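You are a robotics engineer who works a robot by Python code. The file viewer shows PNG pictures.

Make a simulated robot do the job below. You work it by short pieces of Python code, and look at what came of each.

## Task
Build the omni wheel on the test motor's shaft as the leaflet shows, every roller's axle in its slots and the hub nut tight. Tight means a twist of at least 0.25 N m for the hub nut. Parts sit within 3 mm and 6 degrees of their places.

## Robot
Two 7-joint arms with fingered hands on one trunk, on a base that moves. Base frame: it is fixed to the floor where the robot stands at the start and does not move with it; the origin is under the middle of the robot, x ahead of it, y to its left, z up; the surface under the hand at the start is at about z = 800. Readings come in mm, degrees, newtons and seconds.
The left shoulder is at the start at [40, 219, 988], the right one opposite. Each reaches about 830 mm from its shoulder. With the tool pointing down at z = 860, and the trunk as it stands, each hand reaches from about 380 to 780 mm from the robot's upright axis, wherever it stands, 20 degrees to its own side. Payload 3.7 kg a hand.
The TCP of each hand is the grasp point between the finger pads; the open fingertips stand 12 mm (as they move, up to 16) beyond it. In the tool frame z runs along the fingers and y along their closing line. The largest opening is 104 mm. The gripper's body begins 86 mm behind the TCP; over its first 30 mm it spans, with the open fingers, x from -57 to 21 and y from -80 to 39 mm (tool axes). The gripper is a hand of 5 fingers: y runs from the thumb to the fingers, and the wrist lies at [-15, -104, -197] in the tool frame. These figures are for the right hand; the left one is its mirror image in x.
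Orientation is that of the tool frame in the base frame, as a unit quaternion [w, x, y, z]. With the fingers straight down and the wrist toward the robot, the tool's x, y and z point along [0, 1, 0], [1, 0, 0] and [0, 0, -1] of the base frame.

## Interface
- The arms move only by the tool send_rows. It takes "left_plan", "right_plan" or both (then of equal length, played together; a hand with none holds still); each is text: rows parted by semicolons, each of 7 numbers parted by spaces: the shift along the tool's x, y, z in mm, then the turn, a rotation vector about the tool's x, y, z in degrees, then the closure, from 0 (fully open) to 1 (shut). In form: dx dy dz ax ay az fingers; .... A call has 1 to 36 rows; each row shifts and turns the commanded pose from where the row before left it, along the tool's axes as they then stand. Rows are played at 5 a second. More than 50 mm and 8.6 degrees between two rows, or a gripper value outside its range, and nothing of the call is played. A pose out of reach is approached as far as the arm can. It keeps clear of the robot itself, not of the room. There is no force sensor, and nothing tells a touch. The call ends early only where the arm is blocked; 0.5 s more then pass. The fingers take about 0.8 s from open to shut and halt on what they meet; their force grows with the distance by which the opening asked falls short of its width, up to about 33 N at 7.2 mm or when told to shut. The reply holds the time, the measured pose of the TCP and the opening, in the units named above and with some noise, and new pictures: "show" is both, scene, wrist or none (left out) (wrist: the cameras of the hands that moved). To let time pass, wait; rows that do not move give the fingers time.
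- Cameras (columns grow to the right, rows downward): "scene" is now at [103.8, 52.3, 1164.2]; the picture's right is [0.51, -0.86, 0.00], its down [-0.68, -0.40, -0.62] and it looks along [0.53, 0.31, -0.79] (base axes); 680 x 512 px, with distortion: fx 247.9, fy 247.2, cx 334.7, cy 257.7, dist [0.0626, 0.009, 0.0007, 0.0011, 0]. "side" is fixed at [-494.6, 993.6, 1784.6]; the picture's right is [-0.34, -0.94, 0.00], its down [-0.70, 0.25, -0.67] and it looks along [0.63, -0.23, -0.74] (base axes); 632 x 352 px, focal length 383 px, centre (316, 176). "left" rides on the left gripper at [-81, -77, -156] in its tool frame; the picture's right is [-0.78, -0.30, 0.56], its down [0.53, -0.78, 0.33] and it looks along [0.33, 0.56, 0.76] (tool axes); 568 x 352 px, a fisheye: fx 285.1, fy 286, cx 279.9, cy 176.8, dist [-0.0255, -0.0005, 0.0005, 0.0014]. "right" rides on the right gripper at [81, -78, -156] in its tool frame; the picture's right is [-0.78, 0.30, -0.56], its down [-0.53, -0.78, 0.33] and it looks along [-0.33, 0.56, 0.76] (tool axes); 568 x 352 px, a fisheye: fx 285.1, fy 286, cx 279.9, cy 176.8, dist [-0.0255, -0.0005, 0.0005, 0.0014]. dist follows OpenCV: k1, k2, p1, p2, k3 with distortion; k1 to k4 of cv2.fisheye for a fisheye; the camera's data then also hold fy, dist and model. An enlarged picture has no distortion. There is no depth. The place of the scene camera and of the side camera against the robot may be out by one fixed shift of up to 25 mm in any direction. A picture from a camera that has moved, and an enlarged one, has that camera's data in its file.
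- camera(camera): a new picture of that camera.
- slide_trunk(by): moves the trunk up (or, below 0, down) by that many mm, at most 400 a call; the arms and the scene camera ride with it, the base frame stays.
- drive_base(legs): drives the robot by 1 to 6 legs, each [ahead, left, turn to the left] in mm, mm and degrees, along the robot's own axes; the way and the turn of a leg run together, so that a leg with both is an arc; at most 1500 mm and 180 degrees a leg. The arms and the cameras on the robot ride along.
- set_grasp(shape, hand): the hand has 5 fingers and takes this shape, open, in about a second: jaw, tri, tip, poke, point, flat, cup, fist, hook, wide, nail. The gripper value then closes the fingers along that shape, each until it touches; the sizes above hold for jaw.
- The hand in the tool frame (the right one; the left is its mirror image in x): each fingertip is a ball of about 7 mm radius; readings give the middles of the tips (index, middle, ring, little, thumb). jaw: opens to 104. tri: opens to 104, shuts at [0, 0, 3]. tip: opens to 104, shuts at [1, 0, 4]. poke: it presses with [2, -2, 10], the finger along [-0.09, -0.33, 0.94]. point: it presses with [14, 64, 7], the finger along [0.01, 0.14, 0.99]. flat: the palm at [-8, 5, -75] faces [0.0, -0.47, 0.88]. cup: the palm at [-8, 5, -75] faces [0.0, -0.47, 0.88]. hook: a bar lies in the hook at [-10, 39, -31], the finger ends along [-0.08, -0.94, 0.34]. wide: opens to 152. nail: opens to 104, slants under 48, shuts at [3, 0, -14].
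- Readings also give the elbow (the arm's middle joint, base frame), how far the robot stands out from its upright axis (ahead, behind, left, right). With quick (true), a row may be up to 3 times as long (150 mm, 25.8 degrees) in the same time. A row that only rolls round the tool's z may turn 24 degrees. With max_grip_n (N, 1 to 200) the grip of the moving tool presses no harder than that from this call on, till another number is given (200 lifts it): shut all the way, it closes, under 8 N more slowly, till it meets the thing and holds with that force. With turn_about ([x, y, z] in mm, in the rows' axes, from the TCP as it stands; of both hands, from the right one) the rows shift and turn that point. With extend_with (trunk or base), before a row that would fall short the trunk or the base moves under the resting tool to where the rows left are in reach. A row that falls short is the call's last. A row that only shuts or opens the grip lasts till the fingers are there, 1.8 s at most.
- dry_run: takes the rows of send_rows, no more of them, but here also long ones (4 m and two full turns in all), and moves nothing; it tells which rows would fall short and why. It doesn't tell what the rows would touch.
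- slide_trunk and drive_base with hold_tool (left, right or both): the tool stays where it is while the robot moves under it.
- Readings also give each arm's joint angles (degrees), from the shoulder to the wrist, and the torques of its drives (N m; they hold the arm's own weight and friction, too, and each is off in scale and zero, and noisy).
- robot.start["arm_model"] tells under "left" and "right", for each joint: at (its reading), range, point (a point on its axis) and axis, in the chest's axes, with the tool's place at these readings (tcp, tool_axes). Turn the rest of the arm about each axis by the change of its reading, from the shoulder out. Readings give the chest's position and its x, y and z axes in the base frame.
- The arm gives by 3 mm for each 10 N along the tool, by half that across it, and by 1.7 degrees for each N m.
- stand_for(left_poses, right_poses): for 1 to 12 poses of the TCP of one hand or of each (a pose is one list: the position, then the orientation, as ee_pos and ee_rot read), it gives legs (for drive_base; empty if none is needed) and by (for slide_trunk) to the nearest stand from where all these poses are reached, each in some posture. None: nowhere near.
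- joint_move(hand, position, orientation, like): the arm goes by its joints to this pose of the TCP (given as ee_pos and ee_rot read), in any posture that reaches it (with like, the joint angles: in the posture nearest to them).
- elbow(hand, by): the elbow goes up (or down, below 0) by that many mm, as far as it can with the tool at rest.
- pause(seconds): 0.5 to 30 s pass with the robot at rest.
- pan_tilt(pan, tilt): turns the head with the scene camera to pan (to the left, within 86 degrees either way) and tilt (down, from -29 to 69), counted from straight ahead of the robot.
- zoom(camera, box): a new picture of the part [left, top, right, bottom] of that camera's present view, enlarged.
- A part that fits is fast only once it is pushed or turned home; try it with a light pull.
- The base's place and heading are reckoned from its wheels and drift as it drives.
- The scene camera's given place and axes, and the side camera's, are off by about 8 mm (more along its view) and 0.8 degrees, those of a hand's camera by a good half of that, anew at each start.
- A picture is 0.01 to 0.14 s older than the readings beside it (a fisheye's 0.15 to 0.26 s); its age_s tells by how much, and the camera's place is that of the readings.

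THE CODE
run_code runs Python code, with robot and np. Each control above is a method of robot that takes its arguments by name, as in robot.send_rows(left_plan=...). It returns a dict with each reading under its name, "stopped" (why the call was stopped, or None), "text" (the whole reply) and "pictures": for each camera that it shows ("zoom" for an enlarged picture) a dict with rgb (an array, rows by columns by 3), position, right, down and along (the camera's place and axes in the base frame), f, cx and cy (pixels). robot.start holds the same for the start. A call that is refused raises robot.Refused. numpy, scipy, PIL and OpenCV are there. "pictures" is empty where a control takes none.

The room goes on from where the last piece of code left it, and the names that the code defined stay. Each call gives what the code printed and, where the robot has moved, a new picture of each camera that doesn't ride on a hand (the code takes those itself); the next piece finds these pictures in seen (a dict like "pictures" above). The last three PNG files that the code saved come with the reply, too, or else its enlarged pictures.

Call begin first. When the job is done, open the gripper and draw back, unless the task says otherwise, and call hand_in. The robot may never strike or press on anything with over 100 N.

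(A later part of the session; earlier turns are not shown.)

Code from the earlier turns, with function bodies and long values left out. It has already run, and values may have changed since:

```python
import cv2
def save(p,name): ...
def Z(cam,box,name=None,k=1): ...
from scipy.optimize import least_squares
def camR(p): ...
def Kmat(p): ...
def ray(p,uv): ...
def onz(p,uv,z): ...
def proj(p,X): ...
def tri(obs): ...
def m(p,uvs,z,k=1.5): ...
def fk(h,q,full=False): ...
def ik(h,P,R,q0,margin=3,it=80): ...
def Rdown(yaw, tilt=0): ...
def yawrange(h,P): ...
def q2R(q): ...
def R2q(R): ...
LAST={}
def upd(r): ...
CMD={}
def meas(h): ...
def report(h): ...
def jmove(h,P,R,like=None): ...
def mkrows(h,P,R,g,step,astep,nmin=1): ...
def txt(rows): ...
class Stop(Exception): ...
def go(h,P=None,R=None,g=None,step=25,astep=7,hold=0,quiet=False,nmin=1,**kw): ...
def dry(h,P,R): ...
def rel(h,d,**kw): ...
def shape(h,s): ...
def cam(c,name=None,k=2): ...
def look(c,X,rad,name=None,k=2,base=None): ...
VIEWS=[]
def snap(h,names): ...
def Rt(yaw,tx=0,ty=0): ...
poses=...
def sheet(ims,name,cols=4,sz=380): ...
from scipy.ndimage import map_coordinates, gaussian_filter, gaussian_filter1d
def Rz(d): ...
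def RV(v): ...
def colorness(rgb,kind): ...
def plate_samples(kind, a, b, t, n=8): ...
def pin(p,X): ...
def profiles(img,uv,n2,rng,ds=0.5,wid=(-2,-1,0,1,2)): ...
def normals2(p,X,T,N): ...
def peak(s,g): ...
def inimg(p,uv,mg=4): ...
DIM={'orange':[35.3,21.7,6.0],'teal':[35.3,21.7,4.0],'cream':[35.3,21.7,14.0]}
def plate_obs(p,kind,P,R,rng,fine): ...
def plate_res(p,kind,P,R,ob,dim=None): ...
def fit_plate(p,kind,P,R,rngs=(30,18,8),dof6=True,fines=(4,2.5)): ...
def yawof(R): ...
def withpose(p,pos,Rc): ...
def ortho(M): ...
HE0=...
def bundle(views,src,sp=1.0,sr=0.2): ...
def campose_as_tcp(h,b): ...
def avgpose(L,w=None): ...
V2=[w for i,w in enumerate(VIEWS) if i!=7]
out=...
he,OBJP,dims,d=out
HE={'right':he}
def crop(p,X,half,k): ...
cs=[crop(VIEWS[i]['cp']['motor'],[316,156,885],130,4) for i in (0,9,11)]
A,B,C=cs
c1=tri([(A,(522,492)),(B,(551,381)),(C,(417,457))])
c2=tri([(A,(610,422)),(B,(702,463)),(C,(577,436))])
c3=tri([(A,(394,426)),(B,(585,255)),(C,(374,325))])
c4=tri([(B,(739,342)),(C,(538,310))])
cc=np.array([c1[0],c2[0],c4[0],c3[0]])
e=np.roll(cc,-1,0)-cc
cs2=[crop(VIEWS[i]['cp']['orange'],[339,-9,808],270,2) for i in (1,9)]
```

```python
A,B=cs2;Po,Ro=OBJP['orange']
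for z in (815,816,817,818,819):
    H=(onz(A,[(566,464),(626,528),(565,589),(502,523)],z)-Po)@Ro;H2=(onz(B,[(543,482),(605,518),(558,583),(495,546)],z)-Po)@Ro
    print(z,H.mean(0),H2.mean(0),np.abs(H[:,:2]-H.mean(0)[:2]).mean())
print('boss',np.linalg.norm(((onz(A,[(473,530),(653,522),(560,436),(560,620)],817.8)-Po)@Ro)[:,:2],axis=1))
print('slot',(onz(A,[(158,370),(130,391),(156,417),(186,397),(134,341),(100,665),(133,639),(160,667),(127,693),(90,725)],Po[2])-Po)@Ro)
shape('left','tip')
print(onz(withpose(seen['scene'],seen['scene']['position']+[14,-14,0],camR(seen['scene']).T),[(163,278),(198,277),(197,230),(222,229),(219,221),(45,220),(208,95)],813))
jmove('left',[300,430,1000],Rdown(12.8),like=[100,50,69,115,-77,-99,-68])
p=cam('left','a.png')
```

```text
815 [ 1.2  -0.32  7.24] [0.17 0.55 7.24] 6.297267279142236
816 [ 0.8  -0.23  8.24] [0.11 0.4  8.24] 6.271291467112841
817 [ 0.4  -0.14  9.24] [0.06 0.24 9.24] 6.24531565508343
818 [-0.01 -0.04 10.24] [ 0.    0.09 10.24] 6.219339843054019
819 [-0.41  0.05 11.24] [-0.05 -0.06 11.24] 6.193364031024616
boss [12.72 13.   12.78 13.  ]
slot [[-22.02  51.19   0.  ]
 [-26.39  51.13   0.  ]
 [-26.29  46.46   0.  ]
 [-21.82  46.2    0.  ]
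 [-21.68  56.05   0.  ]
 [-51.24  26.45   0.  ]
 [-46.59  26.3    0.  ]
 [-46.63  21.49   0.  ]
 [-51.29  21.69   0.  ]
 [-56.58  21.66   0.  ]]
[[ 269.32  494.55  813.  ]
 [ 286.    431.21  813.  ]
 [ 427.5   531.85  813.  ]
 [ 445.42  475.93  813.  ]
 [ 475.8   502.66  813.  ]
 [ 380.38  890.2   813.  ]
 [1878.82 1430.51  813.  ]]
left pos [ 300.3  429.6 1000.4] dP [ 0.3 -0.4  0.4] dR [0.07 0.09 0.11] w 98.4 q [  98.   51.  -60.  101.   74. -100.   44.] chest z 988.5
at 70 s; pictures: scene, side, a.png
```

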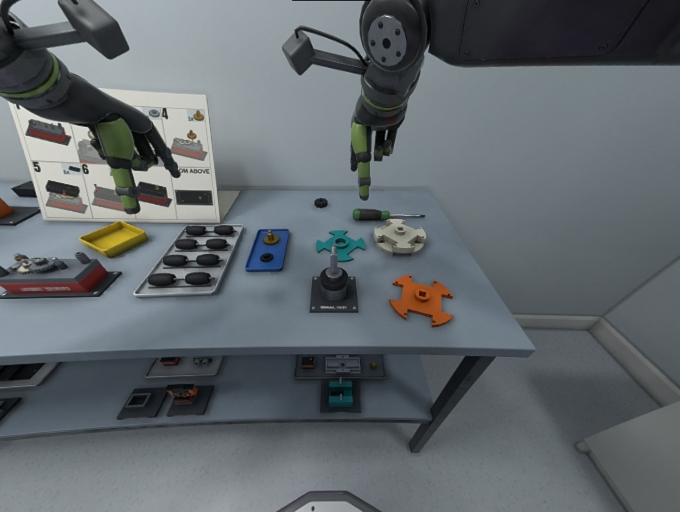

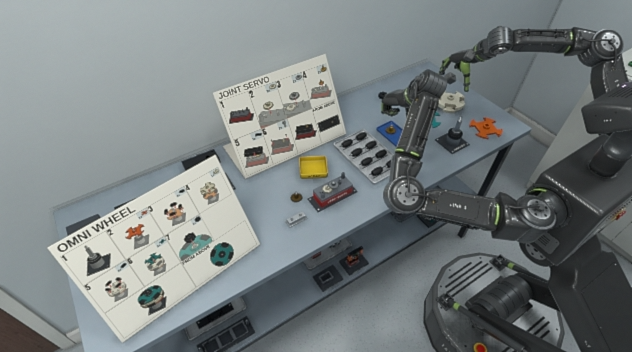

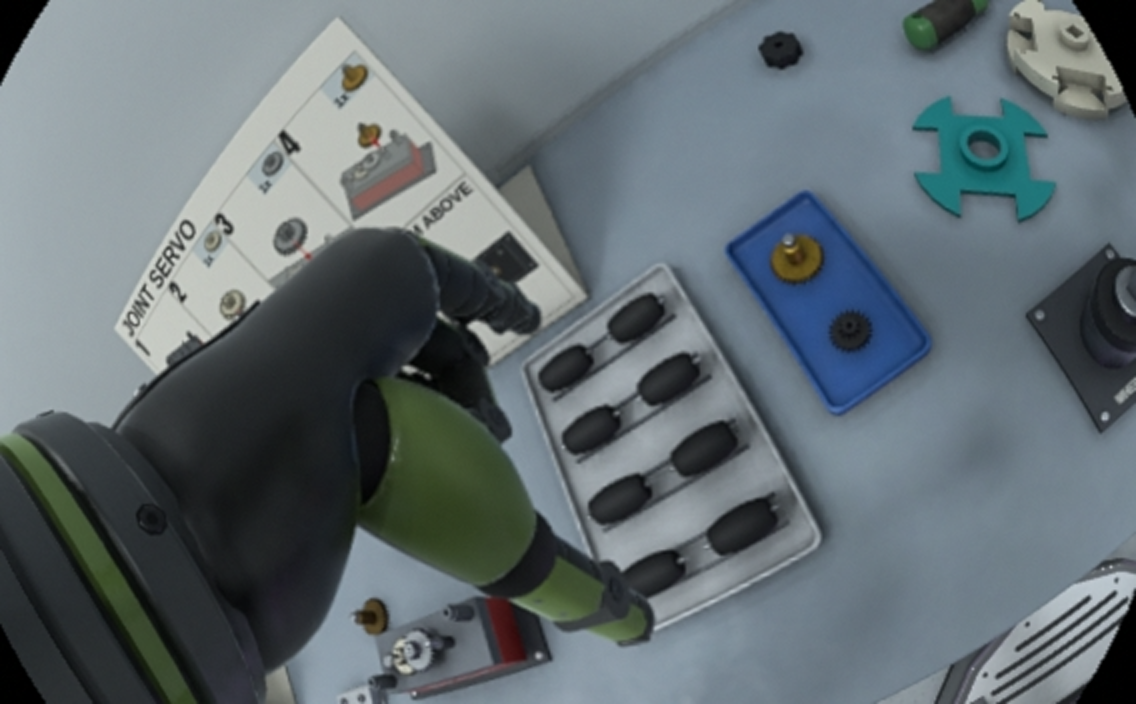

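```python
look('left',[288,428,812],35,'a.png')
go('right',[400,-180,990],Rt(12.8),step=35)
OBJ={'orange':([339,-9,806],72),'teal':([470.6,174,804],72),'motor':([316,155.5,850],75)}
NR=len(VIEWS)
lposes=[([400,300,980],Rt(12.8)),([430,220,990],Rt(12.8)),([420,230,990],Rt(-30)),([380,200,990],Rt(-70)),([400,230,1000],Rt(12.8,15,0)),([390,230,1010],Rt(0,-15,-10)),([380,240,1000],Rt(0,0,15)),([400,240,990],Rt(55)),([370,230,990],Rt(90)),([370,130,1000],Rt(20)),([350,110,1000],Rt(-20)),([460,250,900],Rt(0)),([460,260,930],Rt(-30,10,-10))]
for P,R in lposes:
    t=dry('left',P,R)
    if not t.startswith('every row'): print('skip',P,t[:300]); continue
    go('left',P,R,step=35,hold=1)
    snap('left',['orange','teal','motor'])
for n in ['orange','teal']: sheet([w['pics'][n]['rgb'] for w in VIEWS[NR:] if w['pics'].get(n) is not None],n+'.png',5,280)
```

```text
right pos [ 402.3 -179.8  990.2] dP [2.3 0.2 0.2] dR [-0.02  0.16  0.11] w 97.3 q [ 142.   70. -116.  103.   93.  -78.   32.] chest z 986.9
left pos [400.1 298.7 981. ] dP [ 0.1 -1.3  1. ] dR [ 0.14  0.18 -0.05] w 98.4 q [100.  26. -67.  84.  64. -97.  52.] chest z 986.7
left pos [429.5 222.1 989.6] dP [-0.5  2.1 -0.4] dR [ 0.14  0.18 -0.05] w 98.4 q [102.  13. -70.  73.  63. -96.  55.] chest z 987.9
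left pos [421.4 231.9 989.4] dP [ 1.4  1.9 -0.6] dR [ 0.14  0.21 -0.16] w 98.4 q [ 96.  18. -60.  71.  79. -86.   8.] chest z 987.9
left pos [379.3 201.8 989.5] dP [-0.7  1.8 -0.5] dR [ 0.21  0.15 -0.19] w 98.4 q [ 94.  15. -54.  64.  97. -94. -29.] chest z 990.8
left pos [ 399.2  229.5 1000.4] dP [-0.8 -0.5  0.4] dR [ 0.17 -0.19  0.12] w 98.4 q [ 108.   11.  -74.   62.   79. -102.   50.] chest z 987.5
left pos [ 390.1  229.7 1009.3] dP [ 0.1 -0.3 -0.7] dR [-0.03 -0.11 -0.25] w 98.4 q [100.  31. -69. 100.  64. -79.  61.] chest z 987.7
left pos [379.1 238.  998.5] dP [-0.9 -2.  -1.5] dR [0.03 0.08 0.01] w 98.4 q [109.  18. -78.  86.  69. -98.  46.] chest z 988.2
left pos [398.6 238.8 990.2] dP [-1.4 -1.2  0.2] dR [ 0.04 -0.25  0.34] w 98.4 q [ 118.    7.  -95.   69.   80. -106.   97.] chest z 986.2
left pos [369.2 229.2 989.9] dP [-0.8 -0.8 -0.1] dR [ 0.23 -0.    0.23] w 98.4 q [ 125.   -5. -112.   54.  101. -116.  123.] chest z 986.5
left pos [369.1 130.  996.9] dP [-0.9  0.  -3.1] dR [ 0.07  0.09 -0.05] w 98.4 q [123.   5. -94.  80.  86. -89.  81.] chest z 986.0
left pos [ 350.5  110.5 1000.1] dP [0.5 0.5 0.1] dR [ 0.13 -0.19 -0.11] w 98.4 q [117.  14. -85.  87.  90. -75.  45.] chest z 986.0
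left pos [457.7 249.7 900. ] dP [-2.3 -0.3  0. ] dR [ 0.   -0.16  0.  ] w 98.4 q [105.  20. -94.  75.  77. -68.  46.] chest z 989.2
left pos [458.4 258.4 929.7] dP [-1.6 -1.6 -0.3] dR [-0.01  0.06 -0.05] w 98.4 q [102.  10. -80.  38. 103. -82. -11.] chest z 989.2
at 100 s; pictures: scene, side, a.png, orange.png, teal.png
```

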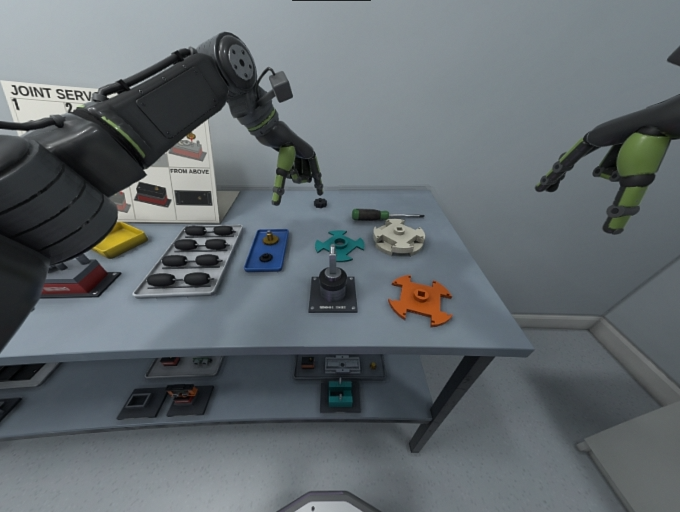

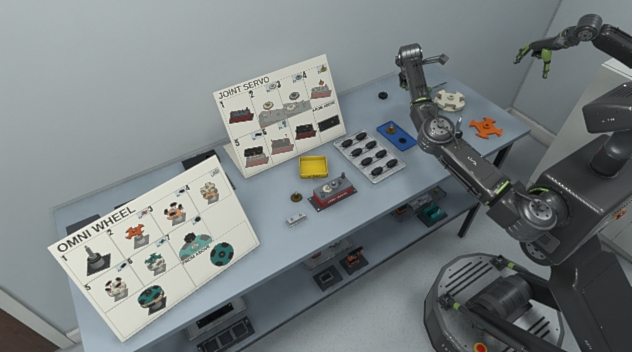

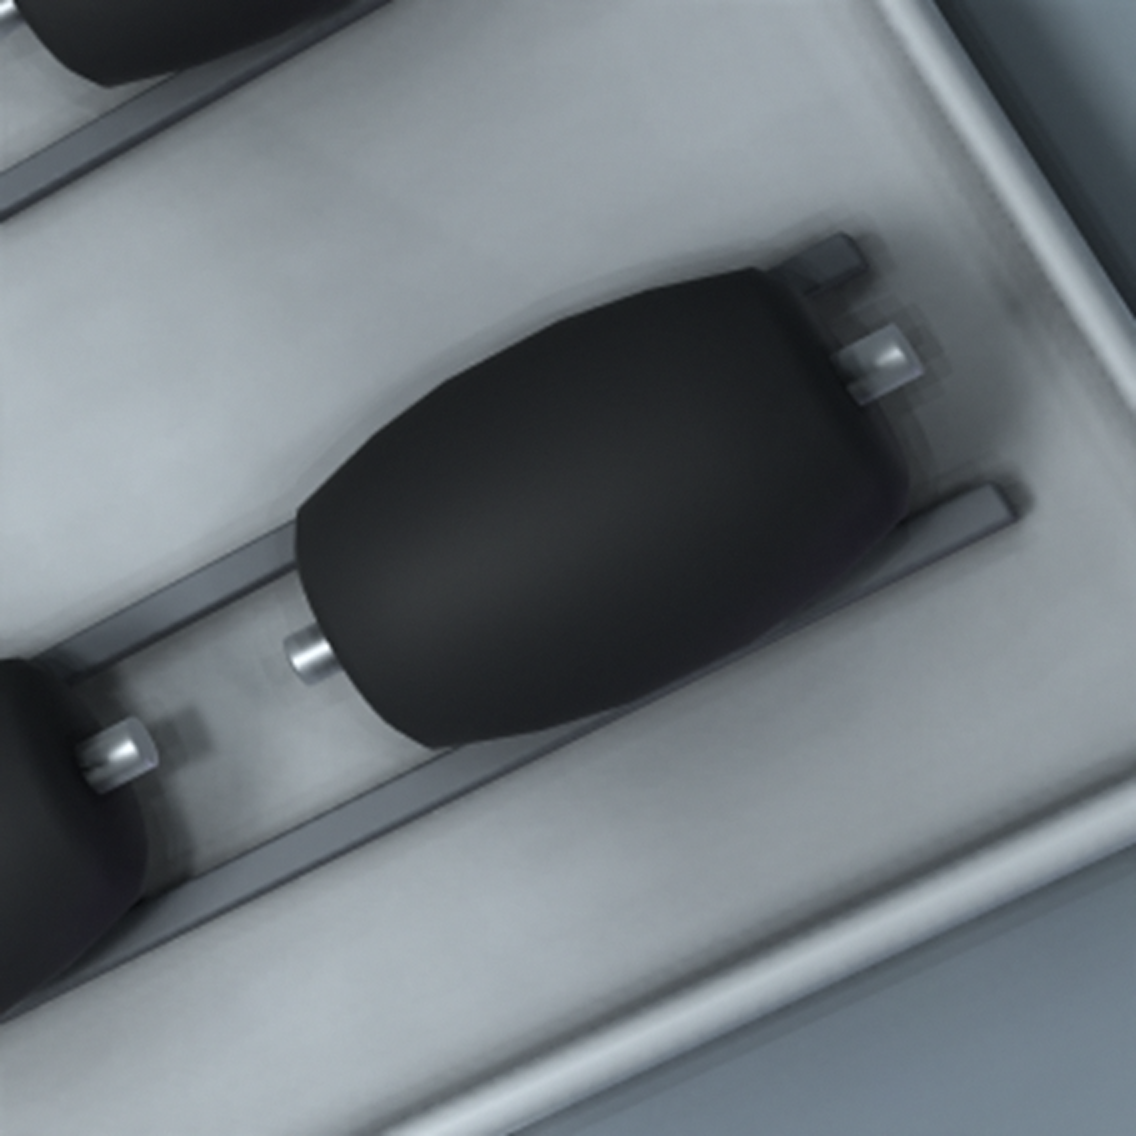

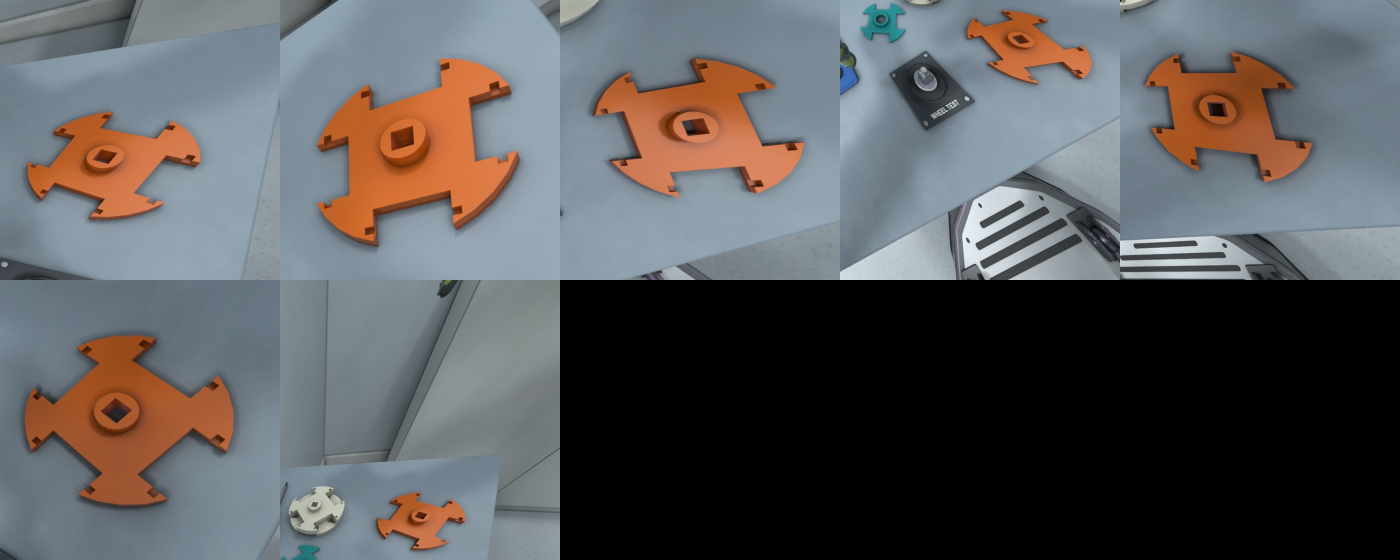

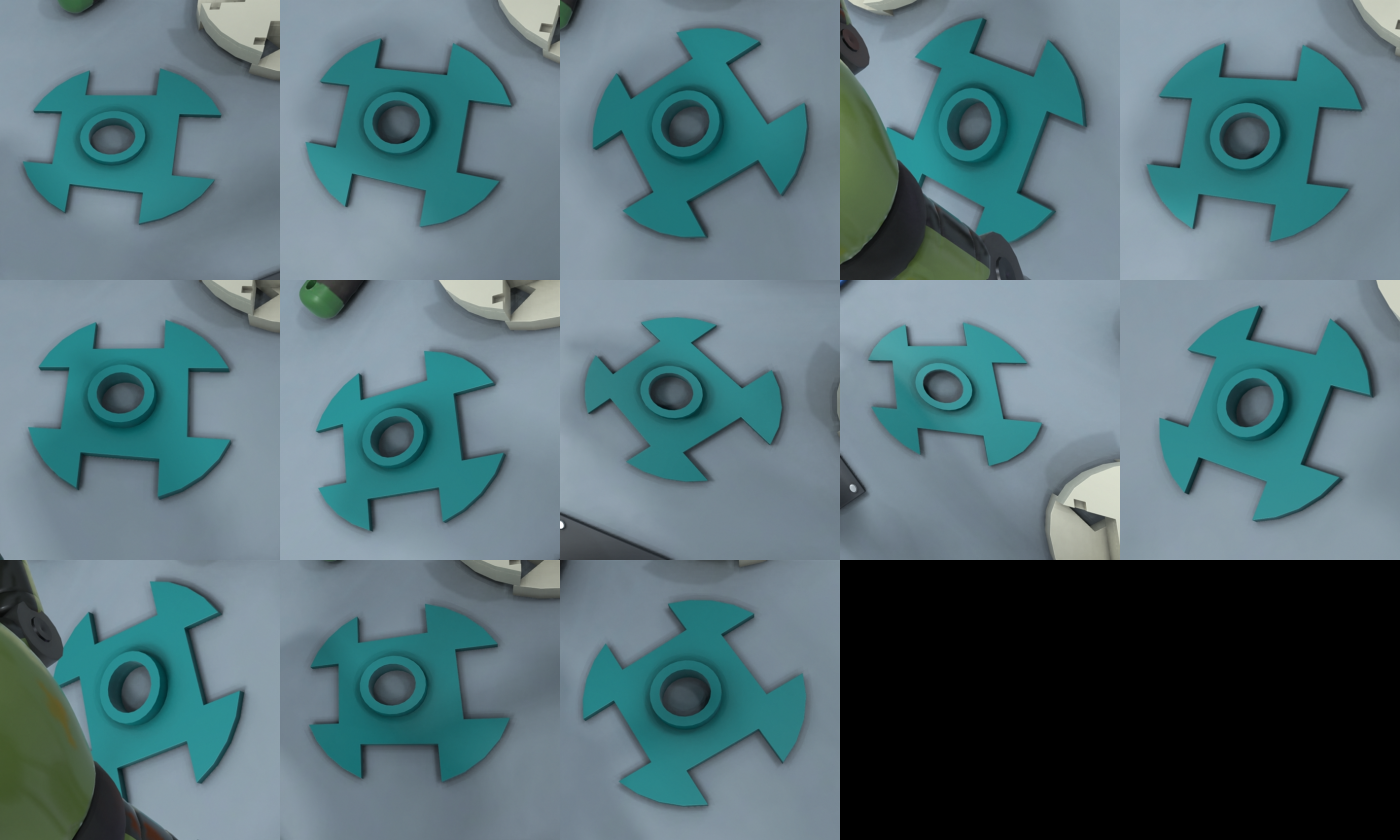

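```python
LV=VIEWS[NR:]
HE0['left']=(np.mean([w['meas'][1].T@(w['base']['position']-w['meas'][0]) for w in LV],0),ortho(sum(w['meas'][1].T@camR(w['base']).T for w in LV)))
for i,w in enumerate(VIEWS):
    w['avg3']=avgpose([w['meas'],w['cmd'],campose_as_tcp(w['hand'],w['base'])])
    if i<NR and i!=7: continue
    w['ob']={}
    for k in OBJP:
        p=w['pics'].get(k)
        if p is None or p['f']<500: continue
        if w['hand']=='right':
            P,R=w['avg3'];p=withpose(p,P+R@HE['right'][0],R@HE['right'][1])
        o=fit_plate(p,k,*OBJP[k])
        if o is None: print(i,k,'fail');continue
        print(i,k,o[0],round(yawof(o[1]),2),np.degrees(o[1][:2,2]),len(o[2]),round(o[3],2))
        if len(o[2])>30: w['ob'][k]=o[2]
def bundle2(views,src='avg3',sp=0.65,sr=0.09):
    nv=len(views)
    def unpack(x):
        he={h:(HE0[h][0]+x[j:j+3],RV(x[j+3:j+6])@HE0[h][1]) for h,j in(('right',0),('left',16))}
        ob={'orange':(np.array([339,-9,807])+x[6:9],Rz(-6+x[9])),'teal':(np.array([470,174,805])+x[10:13],Rz(-27.7+x[13]))}
        dims={'orange':[x[14]+35.3,x[15]+21.7,7],'teal':[x[14]+35.3,x[15]+21.7,4]}
        return he,ob,dims,x[22:].reshape(nv,6)
    def f(x,per=False):
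        he,ob,dims,d=unpack(x);res=[]
        for w,di in zip(views,d):
            P,R=w[src];P=P+di[:3];R=RV(di[3:])@R;e=he[w['hand']]
            for k,o in w['ob'].items():
                res.append(plate_res(withpose(w['pics'][k],P+R@e[0],R@e[1]),k,*ob[k],o,dims[k])/0.3)
            if not per:res.append(di/np.array([sp]*3+[sr]*3))
        return res if per else np.concatenate(res)
    s=least_squares(f,np.zeros(22+6*nv));C=np.sqrt(np.diag(np.linalg.inv(s.jac.T@s.jac)))
    he,ob,dims,d=unpack(s.x)
    print('cost',s.cost,'R',s.x[:6],'L',s.x[16:22],'+-',C[:6],C[16:22]);print({k:(o[0],yawof(o[1])) for k,o in ob.items()},dims['orange']);print('rms',d.std(0));print(np.array([x.std()*0.3 for x in f(s.x,True)]))
    return he,ob,dims,d
VA=[w for w in VIEWS if w['ob']]
out2=bundle2(VA);print(out2[3])
```

```text
7 orange [338.66 -20.39 806.82] -5.95 [0.62 2.41] 80 0.06
7 teal [471.88 166.73 798.86] -27.7 [0.18 1.47] 80 0.09
13 teal [471.66 173.74 807.09] -27.67 [ 0.15 -0.19] 60 0.09
14 teal [472.4  172.53 807.62] -27.59 [ 0.19 -0.29] 58 0.07
15 orange [334.92 -10.25 810.09] -7.0 [ 0.01 -0.24] 60 0.04
15 teal [469.88 169.85 807.67] -28.7 [ 0.04 -0.15] 60 0.04
16 orange [335.59 -10.07 809.64] -6.03 [-0.09 -0.21] 80 0.06
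16 teal [467.92 172.84 807.9 ] -27.67 [-0.14 -0.16] 62 0.06
17 orange [340.55 -10.44 810.21] -6.23 [ 0.24 -0.19] 68 0.09
17 teal [473.4  171.58 807.74] -27.95 [ 0.21 -0.34] 46 0.06
18 teal [471.06 172.   808.1 ] -27.6 [ 0.23 -0.28] 72 0.08
19 teal [467.07 179.06 800.35] -27.55 [ 1.4  -2.25] 80 0.09
20 teal [476.49 174.65 806.48] -26.97 [ 0.03 -0.05] 48 0.05
21 teal [474.74 176.64 805.59] -27.73 [-0.1 -0.2] 44 0.07
22 orange [338.72 -10.76 812.89] -6.84 [-0.17 -0.36] 42 0.04
22 teal [473.58 169.92 808.35] -28.53 [0.21 0.01] 66 0.06
23 orange [338.43 -10.18 808.53] -6.33 [ 0.07 -0.33] 72 0.06
23 teal [471.34 172.13 806.22] -27.76 [-0.  -0.3] 71 0.1
24 teal [472.29 171.56 806.89] -27.7 [ 0.1  -0.25] 54 0.07
25 teal [471.73 172.36 806.55] -27.6 [-0.3  -0.28] 60 0.08
cost 2024.9196851748213 R [ 2.3  -4.4  -6.43  0.32  0.41  0.15] L [ 4.1  -2.08 -4.2  -0.19 -0.37  0.01] +- [0.28 0.29 0.89 0.03 0.03 0.08] [0.3  0.29 0.9  0.03 0.03 0.08]
{'orange': (array([338.62,  -9.26, 812.87]), np.float64(-6.147578901326426)), 'teal': (array([471.93, 174.15, 809.72]), np.float64(-27.811890546001152))} [np.float64(35.455592460636694), np.float64(21.71190169897477), 7]
rms [1.06 1.21 0.91 0.28 0.25 0.27]
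[0.1  0.11 0.11 0.16 0.06 0.09 0.14 0.23 0.21 0.15 0.11 1.18 1.16 0.11 0.29 0.15 0.08 0.12 0.2  0.29 0.06 0.09 0.07 0.16 0.17 0.12 0.15 0.2  0.21 0.08 0.38
 0.11 0.06 0.16 0.08 0.21 0.2  0.08 0.09]
[[ 0.59 -0.72  0.21 -0.02  0.15  0.03]
 [-0.96 -0.75  0.61  0.11  0.    0.04]
 [-1.   -1.02 -0.52 -0.01  0.05  0.01]
 [-0.55 -1.04  0.58 -0.06  0.12 -0.1 ]
 [ 0.29  0.2   1.08 -0.02  0.2   0.1 ]
 [-1.88  0.04  0.39  0.01  0.18  0.18]
 [ 1.92  0.34  0.03 -0.09  0.06 -0.05]
 [-1.09  4.5  -2.32  0.58 -0.83 -0.31]
 [ 0.86  0.23 -0.41 -0.19 -0.01  0.14]
 [ 1.59 -0.11 -0.19 -0.04 -0.16  0.06]
 [ 0.15 -0.75 -0.42 -0.    0.01  0.11]
 [-0.4  -0.77  0.42  0.07  0.16  0.08]
 [ 1.28  0.29 -0.04 -0.02 -0.01 -0.04]
 [ 0.88 -1.92 -0.27 -0.01 -0.01 -0.13]
 [-0.48  0.9  -0.83  0.06  0.1  -0.15]
 [-0.29  0.33 -0.17  0.14  0.18  0.79]
 [-0.2   1.1  -0.77  0.08 -0.04 -0.21]
 [-2.2   0.43  0.35  0.11  0.07 -0.05]
 [ 1.31 -0.02  0.25  0.11 -0.05 -0.18]
 [ 1.93 -2.28  2.72 -1.21 -0.81  0.08]
 [-1.2   0.97  0.09  0.09  0.12 -0.71]
 [-0.15 -0.07  0.65 -0.02 -0.01  0.  ]
 [ 0.24  0.41 -1.32  0.3   0.13  0.67]
 [-0.28 -0.72  0.9   0.26  0.04 -0.01]
 [ 0.    0.6  -1.16  0.1   0.04 -0.14]
 [-0.38 -0.15  0.13  0.08  0.09 -0.22]]
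at 100 s; pictures: none, as the robot has not moved
```

```python
def settle(): return upd(robot.pause(seconds=0.6))
OLD=list(VIEWS);VIEWS.clear()
lposes2=lposes[::-1][1:]+[([400,250,990],Rt(0,-20,20)),([400,200,1010],Rt(0,20,-20))]
for P,R in lposes2:
    t=dry('left',P,R)
    if not t.startswith('every row'): print('skip',P,t[:200]); continue
    go('left',P,R,step=35,quiet=True);settle()
    snap('left',['orange','teal'])
go('left',[260,480,1020],Rt(12.8),step=35)
for P,R in poses+[([400,60,1010],Rt(20,20,20)),([380,20,990],Rt(20,-20,-20))]:
    P=np.array(P)+[-7,4,0]
    t=dry('right',P,R)
    if not t.startswith('every row'): print('skip',P,t[:200]); continue
    go('right',P,R,step=35,quiet=True);settle()
    snap('right',['orange','teal','motor'])
for i,w in enumerate(VIEWS):
    w['avg3']=avgpose([w['meas'],w['cmd'],campose_as_tcp(w['hand'],w['base'])]);w['ob']={}
    w['cam']=campose_as_tcp(w['hand'],w['base']);w['avg']=avgpose([w['meas'],w['cam']])
    for k in OBJP:
        p=w['pics'].get(k)
        if p is None or p['f']<500: continue
        o=fit_plate(p,k,*OBJP[k])
        if o is not None and len(o[2])>30: w['ob'][k]=o[2]
VA=[w for w in VIEWS if w['ob']]
for src in ('cmd','meas','cam','avg','avg3'): out2=bundle2(VA,src)
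print(out2[3])
```

```text
left pos [ 259.2  483.9 1016.8] dP [-0.8  3.9 -3.2] dR [-0.21 -0.27 -0.3 ] w 98.4 q [128.  64. -95. 102.  90. -86.  38.] chest z 987.0
cost 282.4336726435236 R [ 2.21 -3.85 -0.31  0.44  0.28 -0.21] L [ 3.98 -0.99  1.88 -0.08 -0.25 -0.14] +- [0.27 0.29 0.6  0.03 0.03 0.07] [0.28 0.28 0.61 0.03 0.03 0.07]
{'orange': (array([339.83,  -8.08, 808.04]), np.float64(-5.954365106357977)), 'teal': (array([472.03, 174.82, 804.96]), np.float64(-27.648823582688266))} [np.float64(35.33465558264107), np.float64(21.634522864066863), 7]
rms [0.88 0.61 0.7  0.1  0.1  0.09]
[0.07 0.07 0.12 0.05 0.1  0.08 0.07 0.1  0.1  0.1  0.07 0.07 0.09 0.08 0.09 0.07 0.1  0.11 0.07 0.13 0.07 0.12 0.16 0.11 0.06 0.11 0.07 0.05 0.09 0.11 0.1
 0.07 0.1  0.11 0.09 0.23 0.09 0.12 0.07 0.09 0.06 0.07 0.07 0.14]
cost 208.43724199593137 R [ 1.35 -3.55 -0.5   0.41  0.34 -0.12] L [ 3.92 -1.51  1.66 -0.09 -0.29 -0.08] +- [0.27 0.29 0.6  0.03 0.03 0.07] [0.28 0.28 0.6  0.03 0.03 0.07]
{'orange': (array([339.63,  -8.93, 807.77]), np.float64(-5.8761989695316315)), 'teal': (array([471.69, 174.31, 804.71]), np.float64(-27.569776868474065))} [np.float64(35.36776794166199), np.float64(21.654427063782958), 7]
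rms [0.54 0.54 0.42 0.06 0.05 0.06]
[0.07 0.07 0.12 0.04 0.1  0.08 0.09 0.09 0.1  0.1  0.07 0.08 0.09 0.07 0.09 0.08 0.08 0.11 0.07 0.13 0.08 0.12 0.16 0.11 0.05 0.09 0.06 0.06 0.08 0.1  0.09
 0.06 0.1  0.11 0.09 0.22 0.07 0.11 0.07 0.09 0.06 0.07 0.07 0.13]
cost 221.29430617556844 R [ 1.58 -3.86  0.32  0.41  0.37 -0.05] L [ 3.74 -1.73  2.37 -0.11 -0.28 -0.  ] +- [0.27 0.29 0.6  0.03 0.03 0.07] [0.28 0.28 0.61 0.03 0.03 0.07]
{'orange': (array([339.15,  -9.08, 807.  ]), np.float64(-5.960869846269125)), 'teal': (array([471.48, 173.94, 803.91]), np.float64(-27.656399840253087))} [np.float64(35.36211705689969), np.float64(21.651225497106044), 7]
rms [0.6  0.7  0.62 0.04 0.06 0.05]
[0.07 0.07 0.12 0.05 0.1  0.08 0.07 0.09 0.1  0.1  0.07 0.08 0.09 0.08 0.09 0.07 0.08 0.11 0.07 0.13 0.08 0.11 0.16 0.11 0.05 0.08 0.06 0.06 0.09 0.1  0.09
 0.06 0.1  0.11 0.09 0.22 0.07 0.11 0.08 0.08 0.06 0.07 0.08 0.13]
cost 190.2557040708036 R [ 1.47 -3.7  -0.09  0.41  0.36 -0.08] L [ 3.83 -1.62  2.01 -0.1  -0.28 -0.04] +- [0.27 0.29 0.6  0.03 0.03 0.07] [0.28 0.28 0.6  0.03 0.03 0.07]
{'orange': (array([339.39,  -9.01, 807.39]), np.float64(-5.918514622522812)), 'teal': (array([471.58, 174.12, 804.31]), np.float64(-27.61306890697599))} [np.float64(35.364834133154254), np.float64(21.652759938534285), 7]
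rms [0.38 0.44 0.36 0.04 0.04 0.04]
[0.07 0.07 0.12 0.05 0.1  0.08 0.08 0.09 0.1  0.1  0.07 0.08 0.09 0.07 0.09 0.08 0.08 0.11 0.07 0.13 0.08 0.12 0.16 0.11 0.05 0.08 0.06 0.06 0.08 0.1  0.09
 0.06 0.1  0.11 0.09 0.22 0.07 0.11 0.07 0.09 0.06 0.07 0.07 0.13]
cost 188.98183589472814 R [ 1.71 -3.75 -0.17  0.42  0.33 -0.12] L [ 3.88 -1.41  1.97 -0.09 -0.27 -0.07] +- [0.27 0.29 0.6  0.03 0.03 0.07] [0.28 0.28 0.61 0.03 0.03 0.07]
{'orange': (array([339.54,  -8.7 , 807.61]), np.float64(-5.930506793928412)), 'teal': (array([471.73, 174.35, 804.53]), np.float64(-27.625025453116354))} [np.float64(35.35455959612795), np.float64(21.64654932897258), 7]
rms [0.37 0.3  0.34 0.05 0.05 0.04]
[0.07 0.07 0.12 0.04 0.1  0.08 0.08 0.09 0.1  0.1  0.07 0.08 0.09 0.08 0.09 0.07 0.08 0.11 0.07 0.13 0.07 0.12 0.16 0.11 0.05 0.09 0.06 0.05 0.08 0.1  0.09
 0.06 0.1  0.11 0.09 0.22 0.07 0.11 0.07 0.09 0.06 0.07 0.07 0.13]
[[ 0.29 -0.48  0.13 -0.   -0.02  0.02]
 [-0.62  0.45  0.18 -0.01  0.04  0.04]
 [-0.12 -0.24  0.01  0.06 -0.13  0.04]
 [ 0.09 -0.27  0.16 -0.03 -0.01  0.06]
 [-0.16  0.36  0.16 -0.02 -0.01  0.03]
 [ 0.46  0.12 -0.35  0.03 -0.05 -0.  ]
 [-0.2  -0.44  0.2  -0.02  0.02  0.01]
 [ 0.34 -0.02  0.36  0.06 -0.02 -0.08]
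 [ 0.66  0.41 -0.5   0.08  0.01  0.02]
 [-0.29 -0.06 -0.26  0.05  0.02 -0.05]
 [-0.15  0.03 -0.26 -0.06 -0.01  0.07]
 [ 0.97  0.17  0.73 -0.   -0.02 -0.04]
 [ 0.17  0.46 -0.18  0.02  0.07 -0.06]
 [-0.38 -0.23 -0.01 -0.04 -0.01 -0.04]
 [-0.09  0.64  0.04 -0.05 -0.03 -0.05]
 [ 0.43 -0.58 -0.07 -0.03  0.05 -0.04]
 [-0.12  0.19  0.44 -0.02  0.02  0.02]
 [ 0.05  0.05 -0.53 -0.06  0.03  0.09]
 [-0.26 -0.16  0.08 -0.03  0.02 -0.02]
 [-0.18 -0.42  0.4  -0.06  0.04  0.01]
 [-0.19  0.19 -0.09  0.06  0.04  0.01]
 [ 0.46 -0.09  0.25 -0.03 -0.02  0.04]
 [-0.1  -0.04 -0.09  0.   -0.05 -0.06]
 [-0.22 -0.22 -0.4   0.13  0.03  0.04]
 [-0.63  0.14 -0.6  -0.05  0.11  0.01]
 [ 0.05  0.09  0.13  0.03  0.09  0.04]
 [-0.1   0.02  0.11 -0.01  0.01 -0.02]
 [ 0.4  -0.3  -0.6  -0.08  0.05 -0.  ]
 [-0.58  0.23  0.56  0.07 -0.    0.03]]
at 173 s; pictures: scene, side, 389_zoom.png, 390_zoom.png, 391_zoom.png
```

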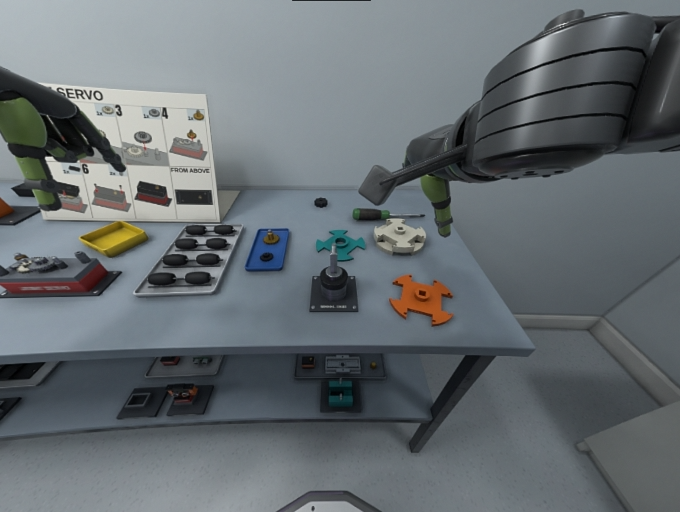

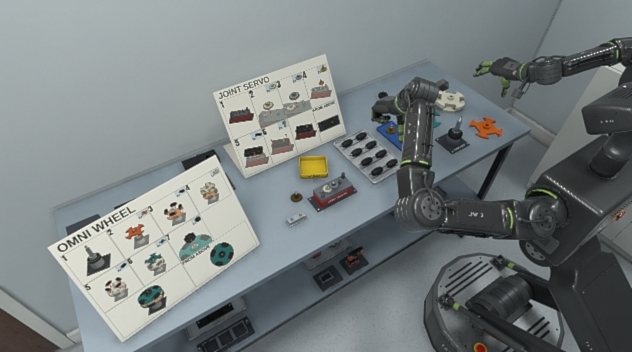

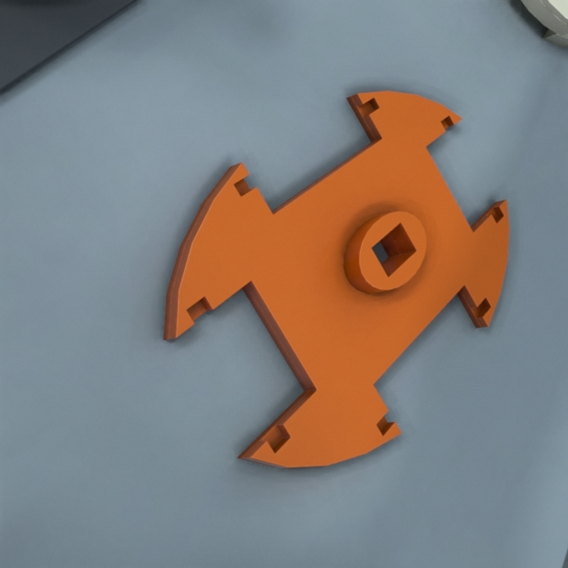

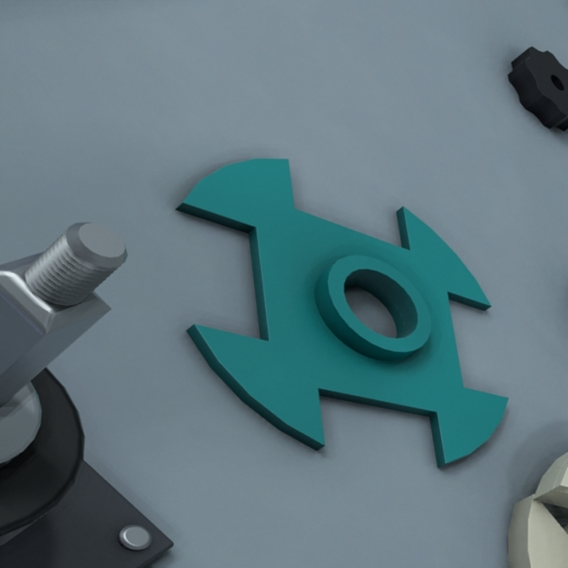

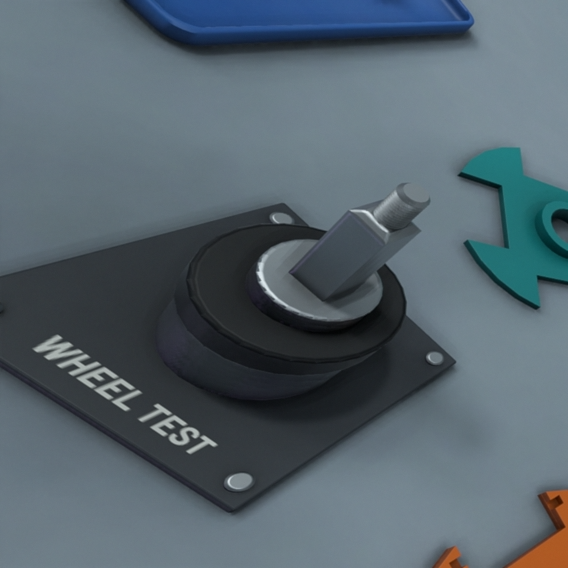

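```python
HE,OBJP,dims,d=out2
for k in DIM: DIM[k][:2]=[35.35,21.65]
for w,di in zip(VA,d):
    P,R=w['avg3'];P=P+di[:3];R=RV(di[3:])@R;w['true']=(P,R);e=HE[w['hand']]
    w['cp']={k:withpose(p,P+R@e[0],R@e[1]) for k,p in w['pics'].items() if p is not None}
MV=[w['cp']['motor'] for w in VA if 'motor' in w['cp'] and w['cp']['motor']['f']>450]
def edge_obs(p,X,T,N,rng,thr=1.5,sign=0):
    uv,n2=normals2(p,X,T,N);s,pr=profiles(p['rgb'].astype(float),uv,n2,rng,wid=(-1,0,1))
    G=gaussian_filter1d(pr,1.5,axis=1,order=1)
    g=np.linalg.norm(G,axis=2) if sign==0 else sign*G.sum(2)/1.73
    dd,st,ok=peak(s,g);e=uv+dd[:,None]*n2
    return e,n2,ok&(st>thr)&inimg(p,e)
def circ(c,r,n=24):
    a=np.arange(n)*2*np.pi/n;N=np.c_[np.cos(a),np.sin(a),0*a];return c+r*N,np.c_[-N[:,1],N[:,0],0*a],N
def motor_model(x,p):
    cx,cy,yaw,ztop,rtop,hw,s,zb,bx,by,byaw=x;R=Rz(yaw);c=np.array([cx,cy,0]);L=[]
    X,T,N=circ(c+[0,0,ztop],rtop);L.append((X,T,N,np.ones(len(X),bool),-1))
    for k in range(4):
        Rk=R@Rz(90*k);cor=c+Rk@[hw,hw,0];v=p['position']-cor
        a,b=v@Rk[:,0]>0,v@Rk[:,1]>0
        zs=np.linspace(868,902,10);X=cor+np.outer(zs,[0,0,1])
        L.append((X,np.tile([0,0,1.],(10,1)),np.tile(Rk@[.7,.7,0],(10,1)),np.full(10,a!=b),0))
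    for k in range(4):
        Rk=Rz(byaw+90*k);t=np.linspace(-40,40,14);X=np.array([bx,by,zb])+np.c_[np.full(14,s),t,0*t]@Rk.T
        vis=(p['position']-X[0])@Rk[:,0]>0
        X[:,2]-=4*vis
        # hidden by the motor body?
        dd=p['position']-X;hid=np.zeros(14,bool)
        for z,rr in((815,27),(830,27),(845,29),(855,29),(863,16),(880,10),(900,10),(920,6)): hid|=np.linalg.norm((X+dd*((z-X[:,2])/dd[:,2])[:,None]-c)[:,:2],axis=1)<rr+2
        L.append((X,np.tile(Rk[:,1],(14,1)),np.tile(Rk[:,0],(14,1)),~hid&(not vis),1))
    return L
x=np.array([317,155.8,12.3,923.8,3.0,5.8,44.5,804.6,317,155.8,12.5])
for rng in (5,3,2):
    O=[[edge_obs(p,X,T,N,rng,1.0,sg)+(v,) for X,T,N,v,sg in motor_model(x,p)] for p in MV]
    def f(x):
        return np.concatenate([(((pin(p,l[0])-e)*n2).sum(1))[ok&v] for p,o in zip(MV,O) for l,(e,n2,ok,v) in zip(motor_model(x,p),o)])
    s=least_squares(f,x,loss='cauchy',f_scale=0.4);x=s.x;print(x,len(s.fun),np.median(np.abs(s.fun)))
MOT=x
def draw(p,pts,name=None,k=2,col=(255,255,0),im=None):
    if im is None: im=cv2.resize(p['rgb'],None,fx=k,fy=k,interpolation=cv2.INTER_CUBIC)
    for u in pin(p,np.array(pts,float).reshape(-1,3)): cv2.circle(im,(int(round(((u[0]+.5)*k-.5)*16)),int(round(((u[1]+.5)*k-.5)*16))),20,col,-1,cv2.LINE_AA,4)
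    if name: save(im,name)
    return im
sheet([draw(p,np.concatenate([l[0][l[3]] for l in motor_model(x,p)])) for p in MV[:6]],'a.png',3,560)
```

```text
[316.98 156.38  12.65 923.65   2.95   5.97  45.13 803.43 317.05 156.35  12.63] 925 0.21237074770590547
[316.99 156.39  12.7  923.64   2.98   5.98  45.14 803.4  317.06 156.34  12.62] 921 0.1945412077002845
[316.99 156.39  12.75 923.64   2.98   5.97  45.14 803.38 317.06 156.33  12.63] 919 0.19461995260164905
at 173 s; pictures: a.png
```

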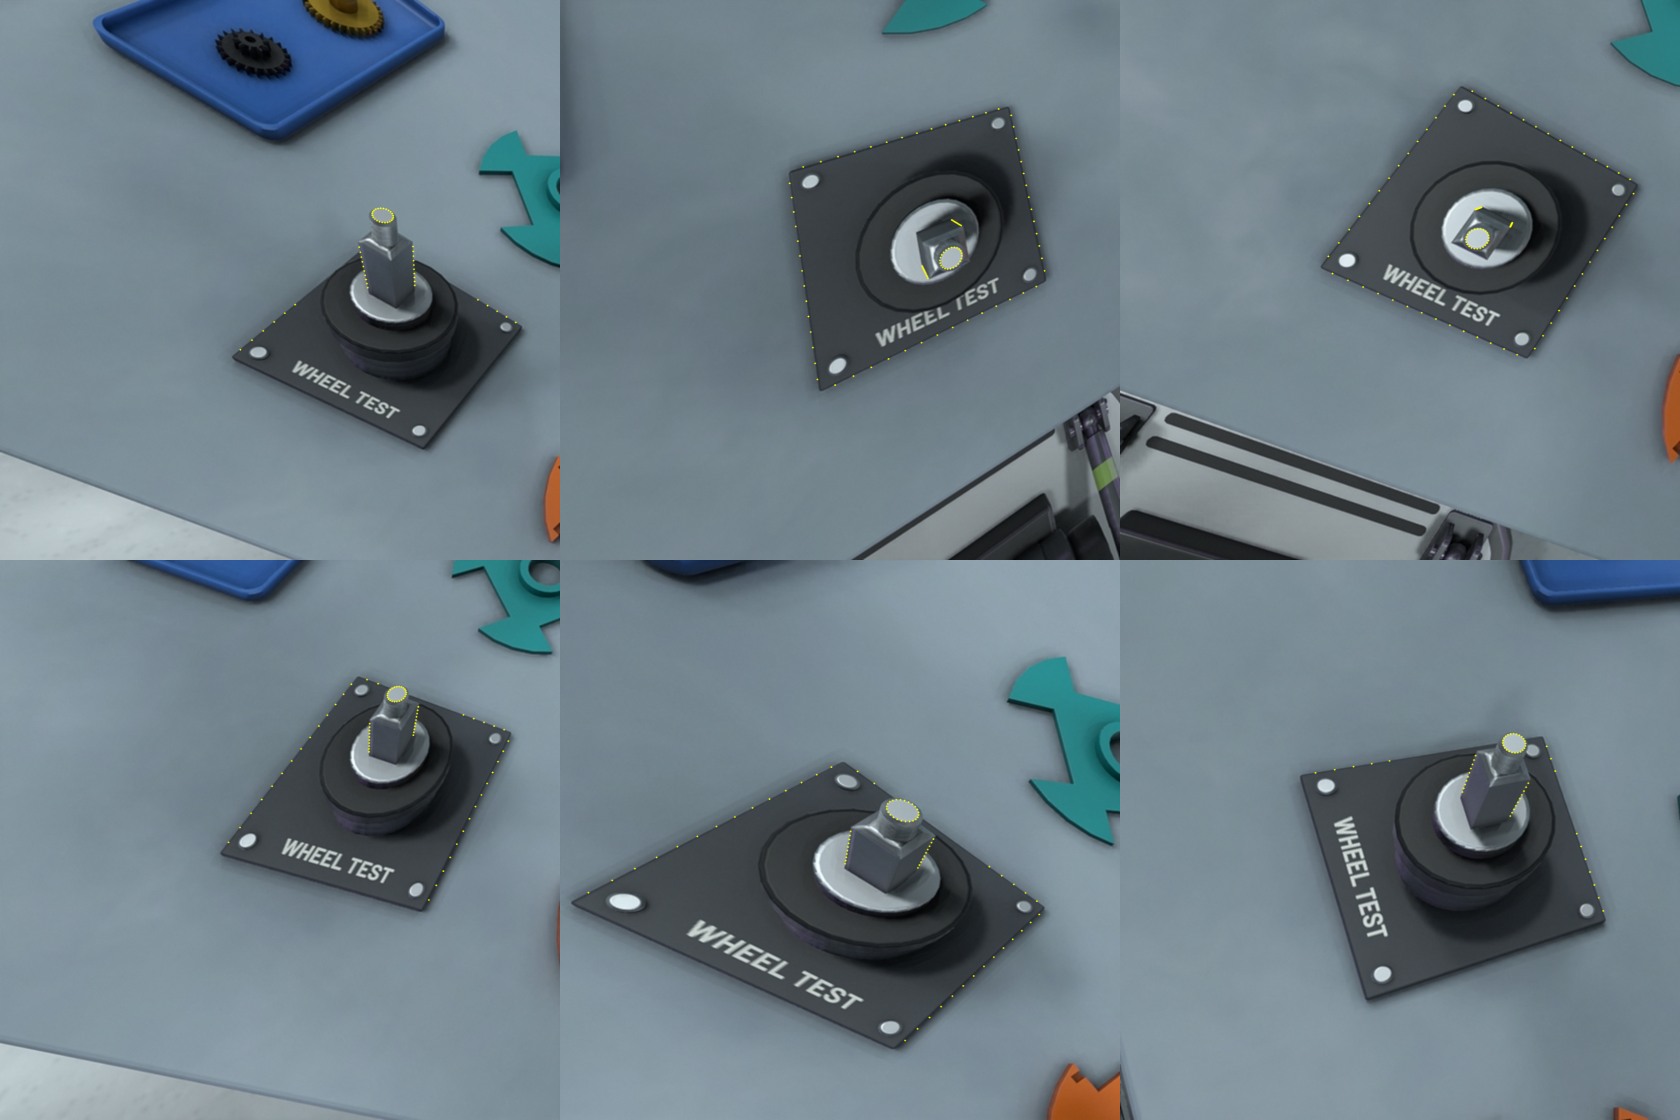

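```python
SH=np.array([317.0,156.38]);SHY=12.7
def est(h,b=None):
    b=cam(h) if b is None else b
    return avgpose([meas(h),CMD[h],campose_as_tcp(h,b)],[1,0.6,1])
def corr(h,p,T): return withpose(p,T[0]+T[1]@HE[h][0],T[1]@HE[h][1])
def cview(h,X,rad,T=None,name=None,b=None,k=2):
    b=cam(h) if b is None else b
    T=est(h,b) if T is None else T
    p=look(h,X,rad,name,k,base=corr(h,b,T))
    return None if p is None else corr(h,p,T)
def localize(h,kind='teal',ref=None,b=None,verbose=True):
    ref=OBJP[kind] if ref is None else ref
    b=cam(h) if b is None else b;T=est(h,b)
    p=cview(h,ref[0],68,T,b=b);o=fit_plate(p,kind,*ref,rngs=(12,6))
    if o is None: print('no ref');return T
    f=lambda x:np.r_[plate_res(corr(h,p,(T[0]+x[:3],RV(x[3:])@T[1])),kind,*ref,o[2])/0.3,x[:3]/0.6,x[3:]/0.07]
    s=least_squares(f,np.zeros(6));x=s.x
    if verbose: print('loc',kind,len(o[2]),'rms',round(s.fun[:-6].std()*.3,2),'corr',x,'true-cmd',T[0]+x[:3]-CMD[h][0])
    return T[0]+x[:3],RV(x[3:])@T[1]
Po,Ro=OBJP['orange']
go('right',[Po[0]-1,Po[1],900],Rt(0),g=0.6,step=30)
go('right',[Po[0]-1,Po[1],835],step=15);settle()
T=localize('right','orange');print(T[0],LAST['right_fingertips'])
p=cview('right',Po+[0,0,15],40,T,'a.png')
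s=look('scene',Po+[-14,14,15],45,'b.png',1.5)
```

```text
right pos [336.9 -11.2 900.8] dP [-1.64 -2.5   0.8 ] dR [0. 0. 0.] w 41.2 q [ 133.   47. -116.  125.   79.  -77.   89.] chest z 988.9
right pos [336.   -9.8 836.3] dP [-2.54 -1.1   1.3 ] dR [-0.16 -0.16  0.16] w 40.9 q [ 126.   46. -121.  128.   68.  -74.   97.] chest z 986.9
loc orange 64 rms 0.29 corr [ 0.34 -0.57  0.06 -0.03 -0.09  0.  ] true-cmd [-1.65 -1.89  0.9 ]
[336.88 -10.59 835.9 ] [[8.3, 26.9, 3.2], [-8.5, 27.9, 3.9], [-25.0, -7.1, -55.0], [-35.9, -8.0, -61.8], [0.3, -28.8, 3.6]]
at 179 s; pictures: scene, side, a.png, b.png
```

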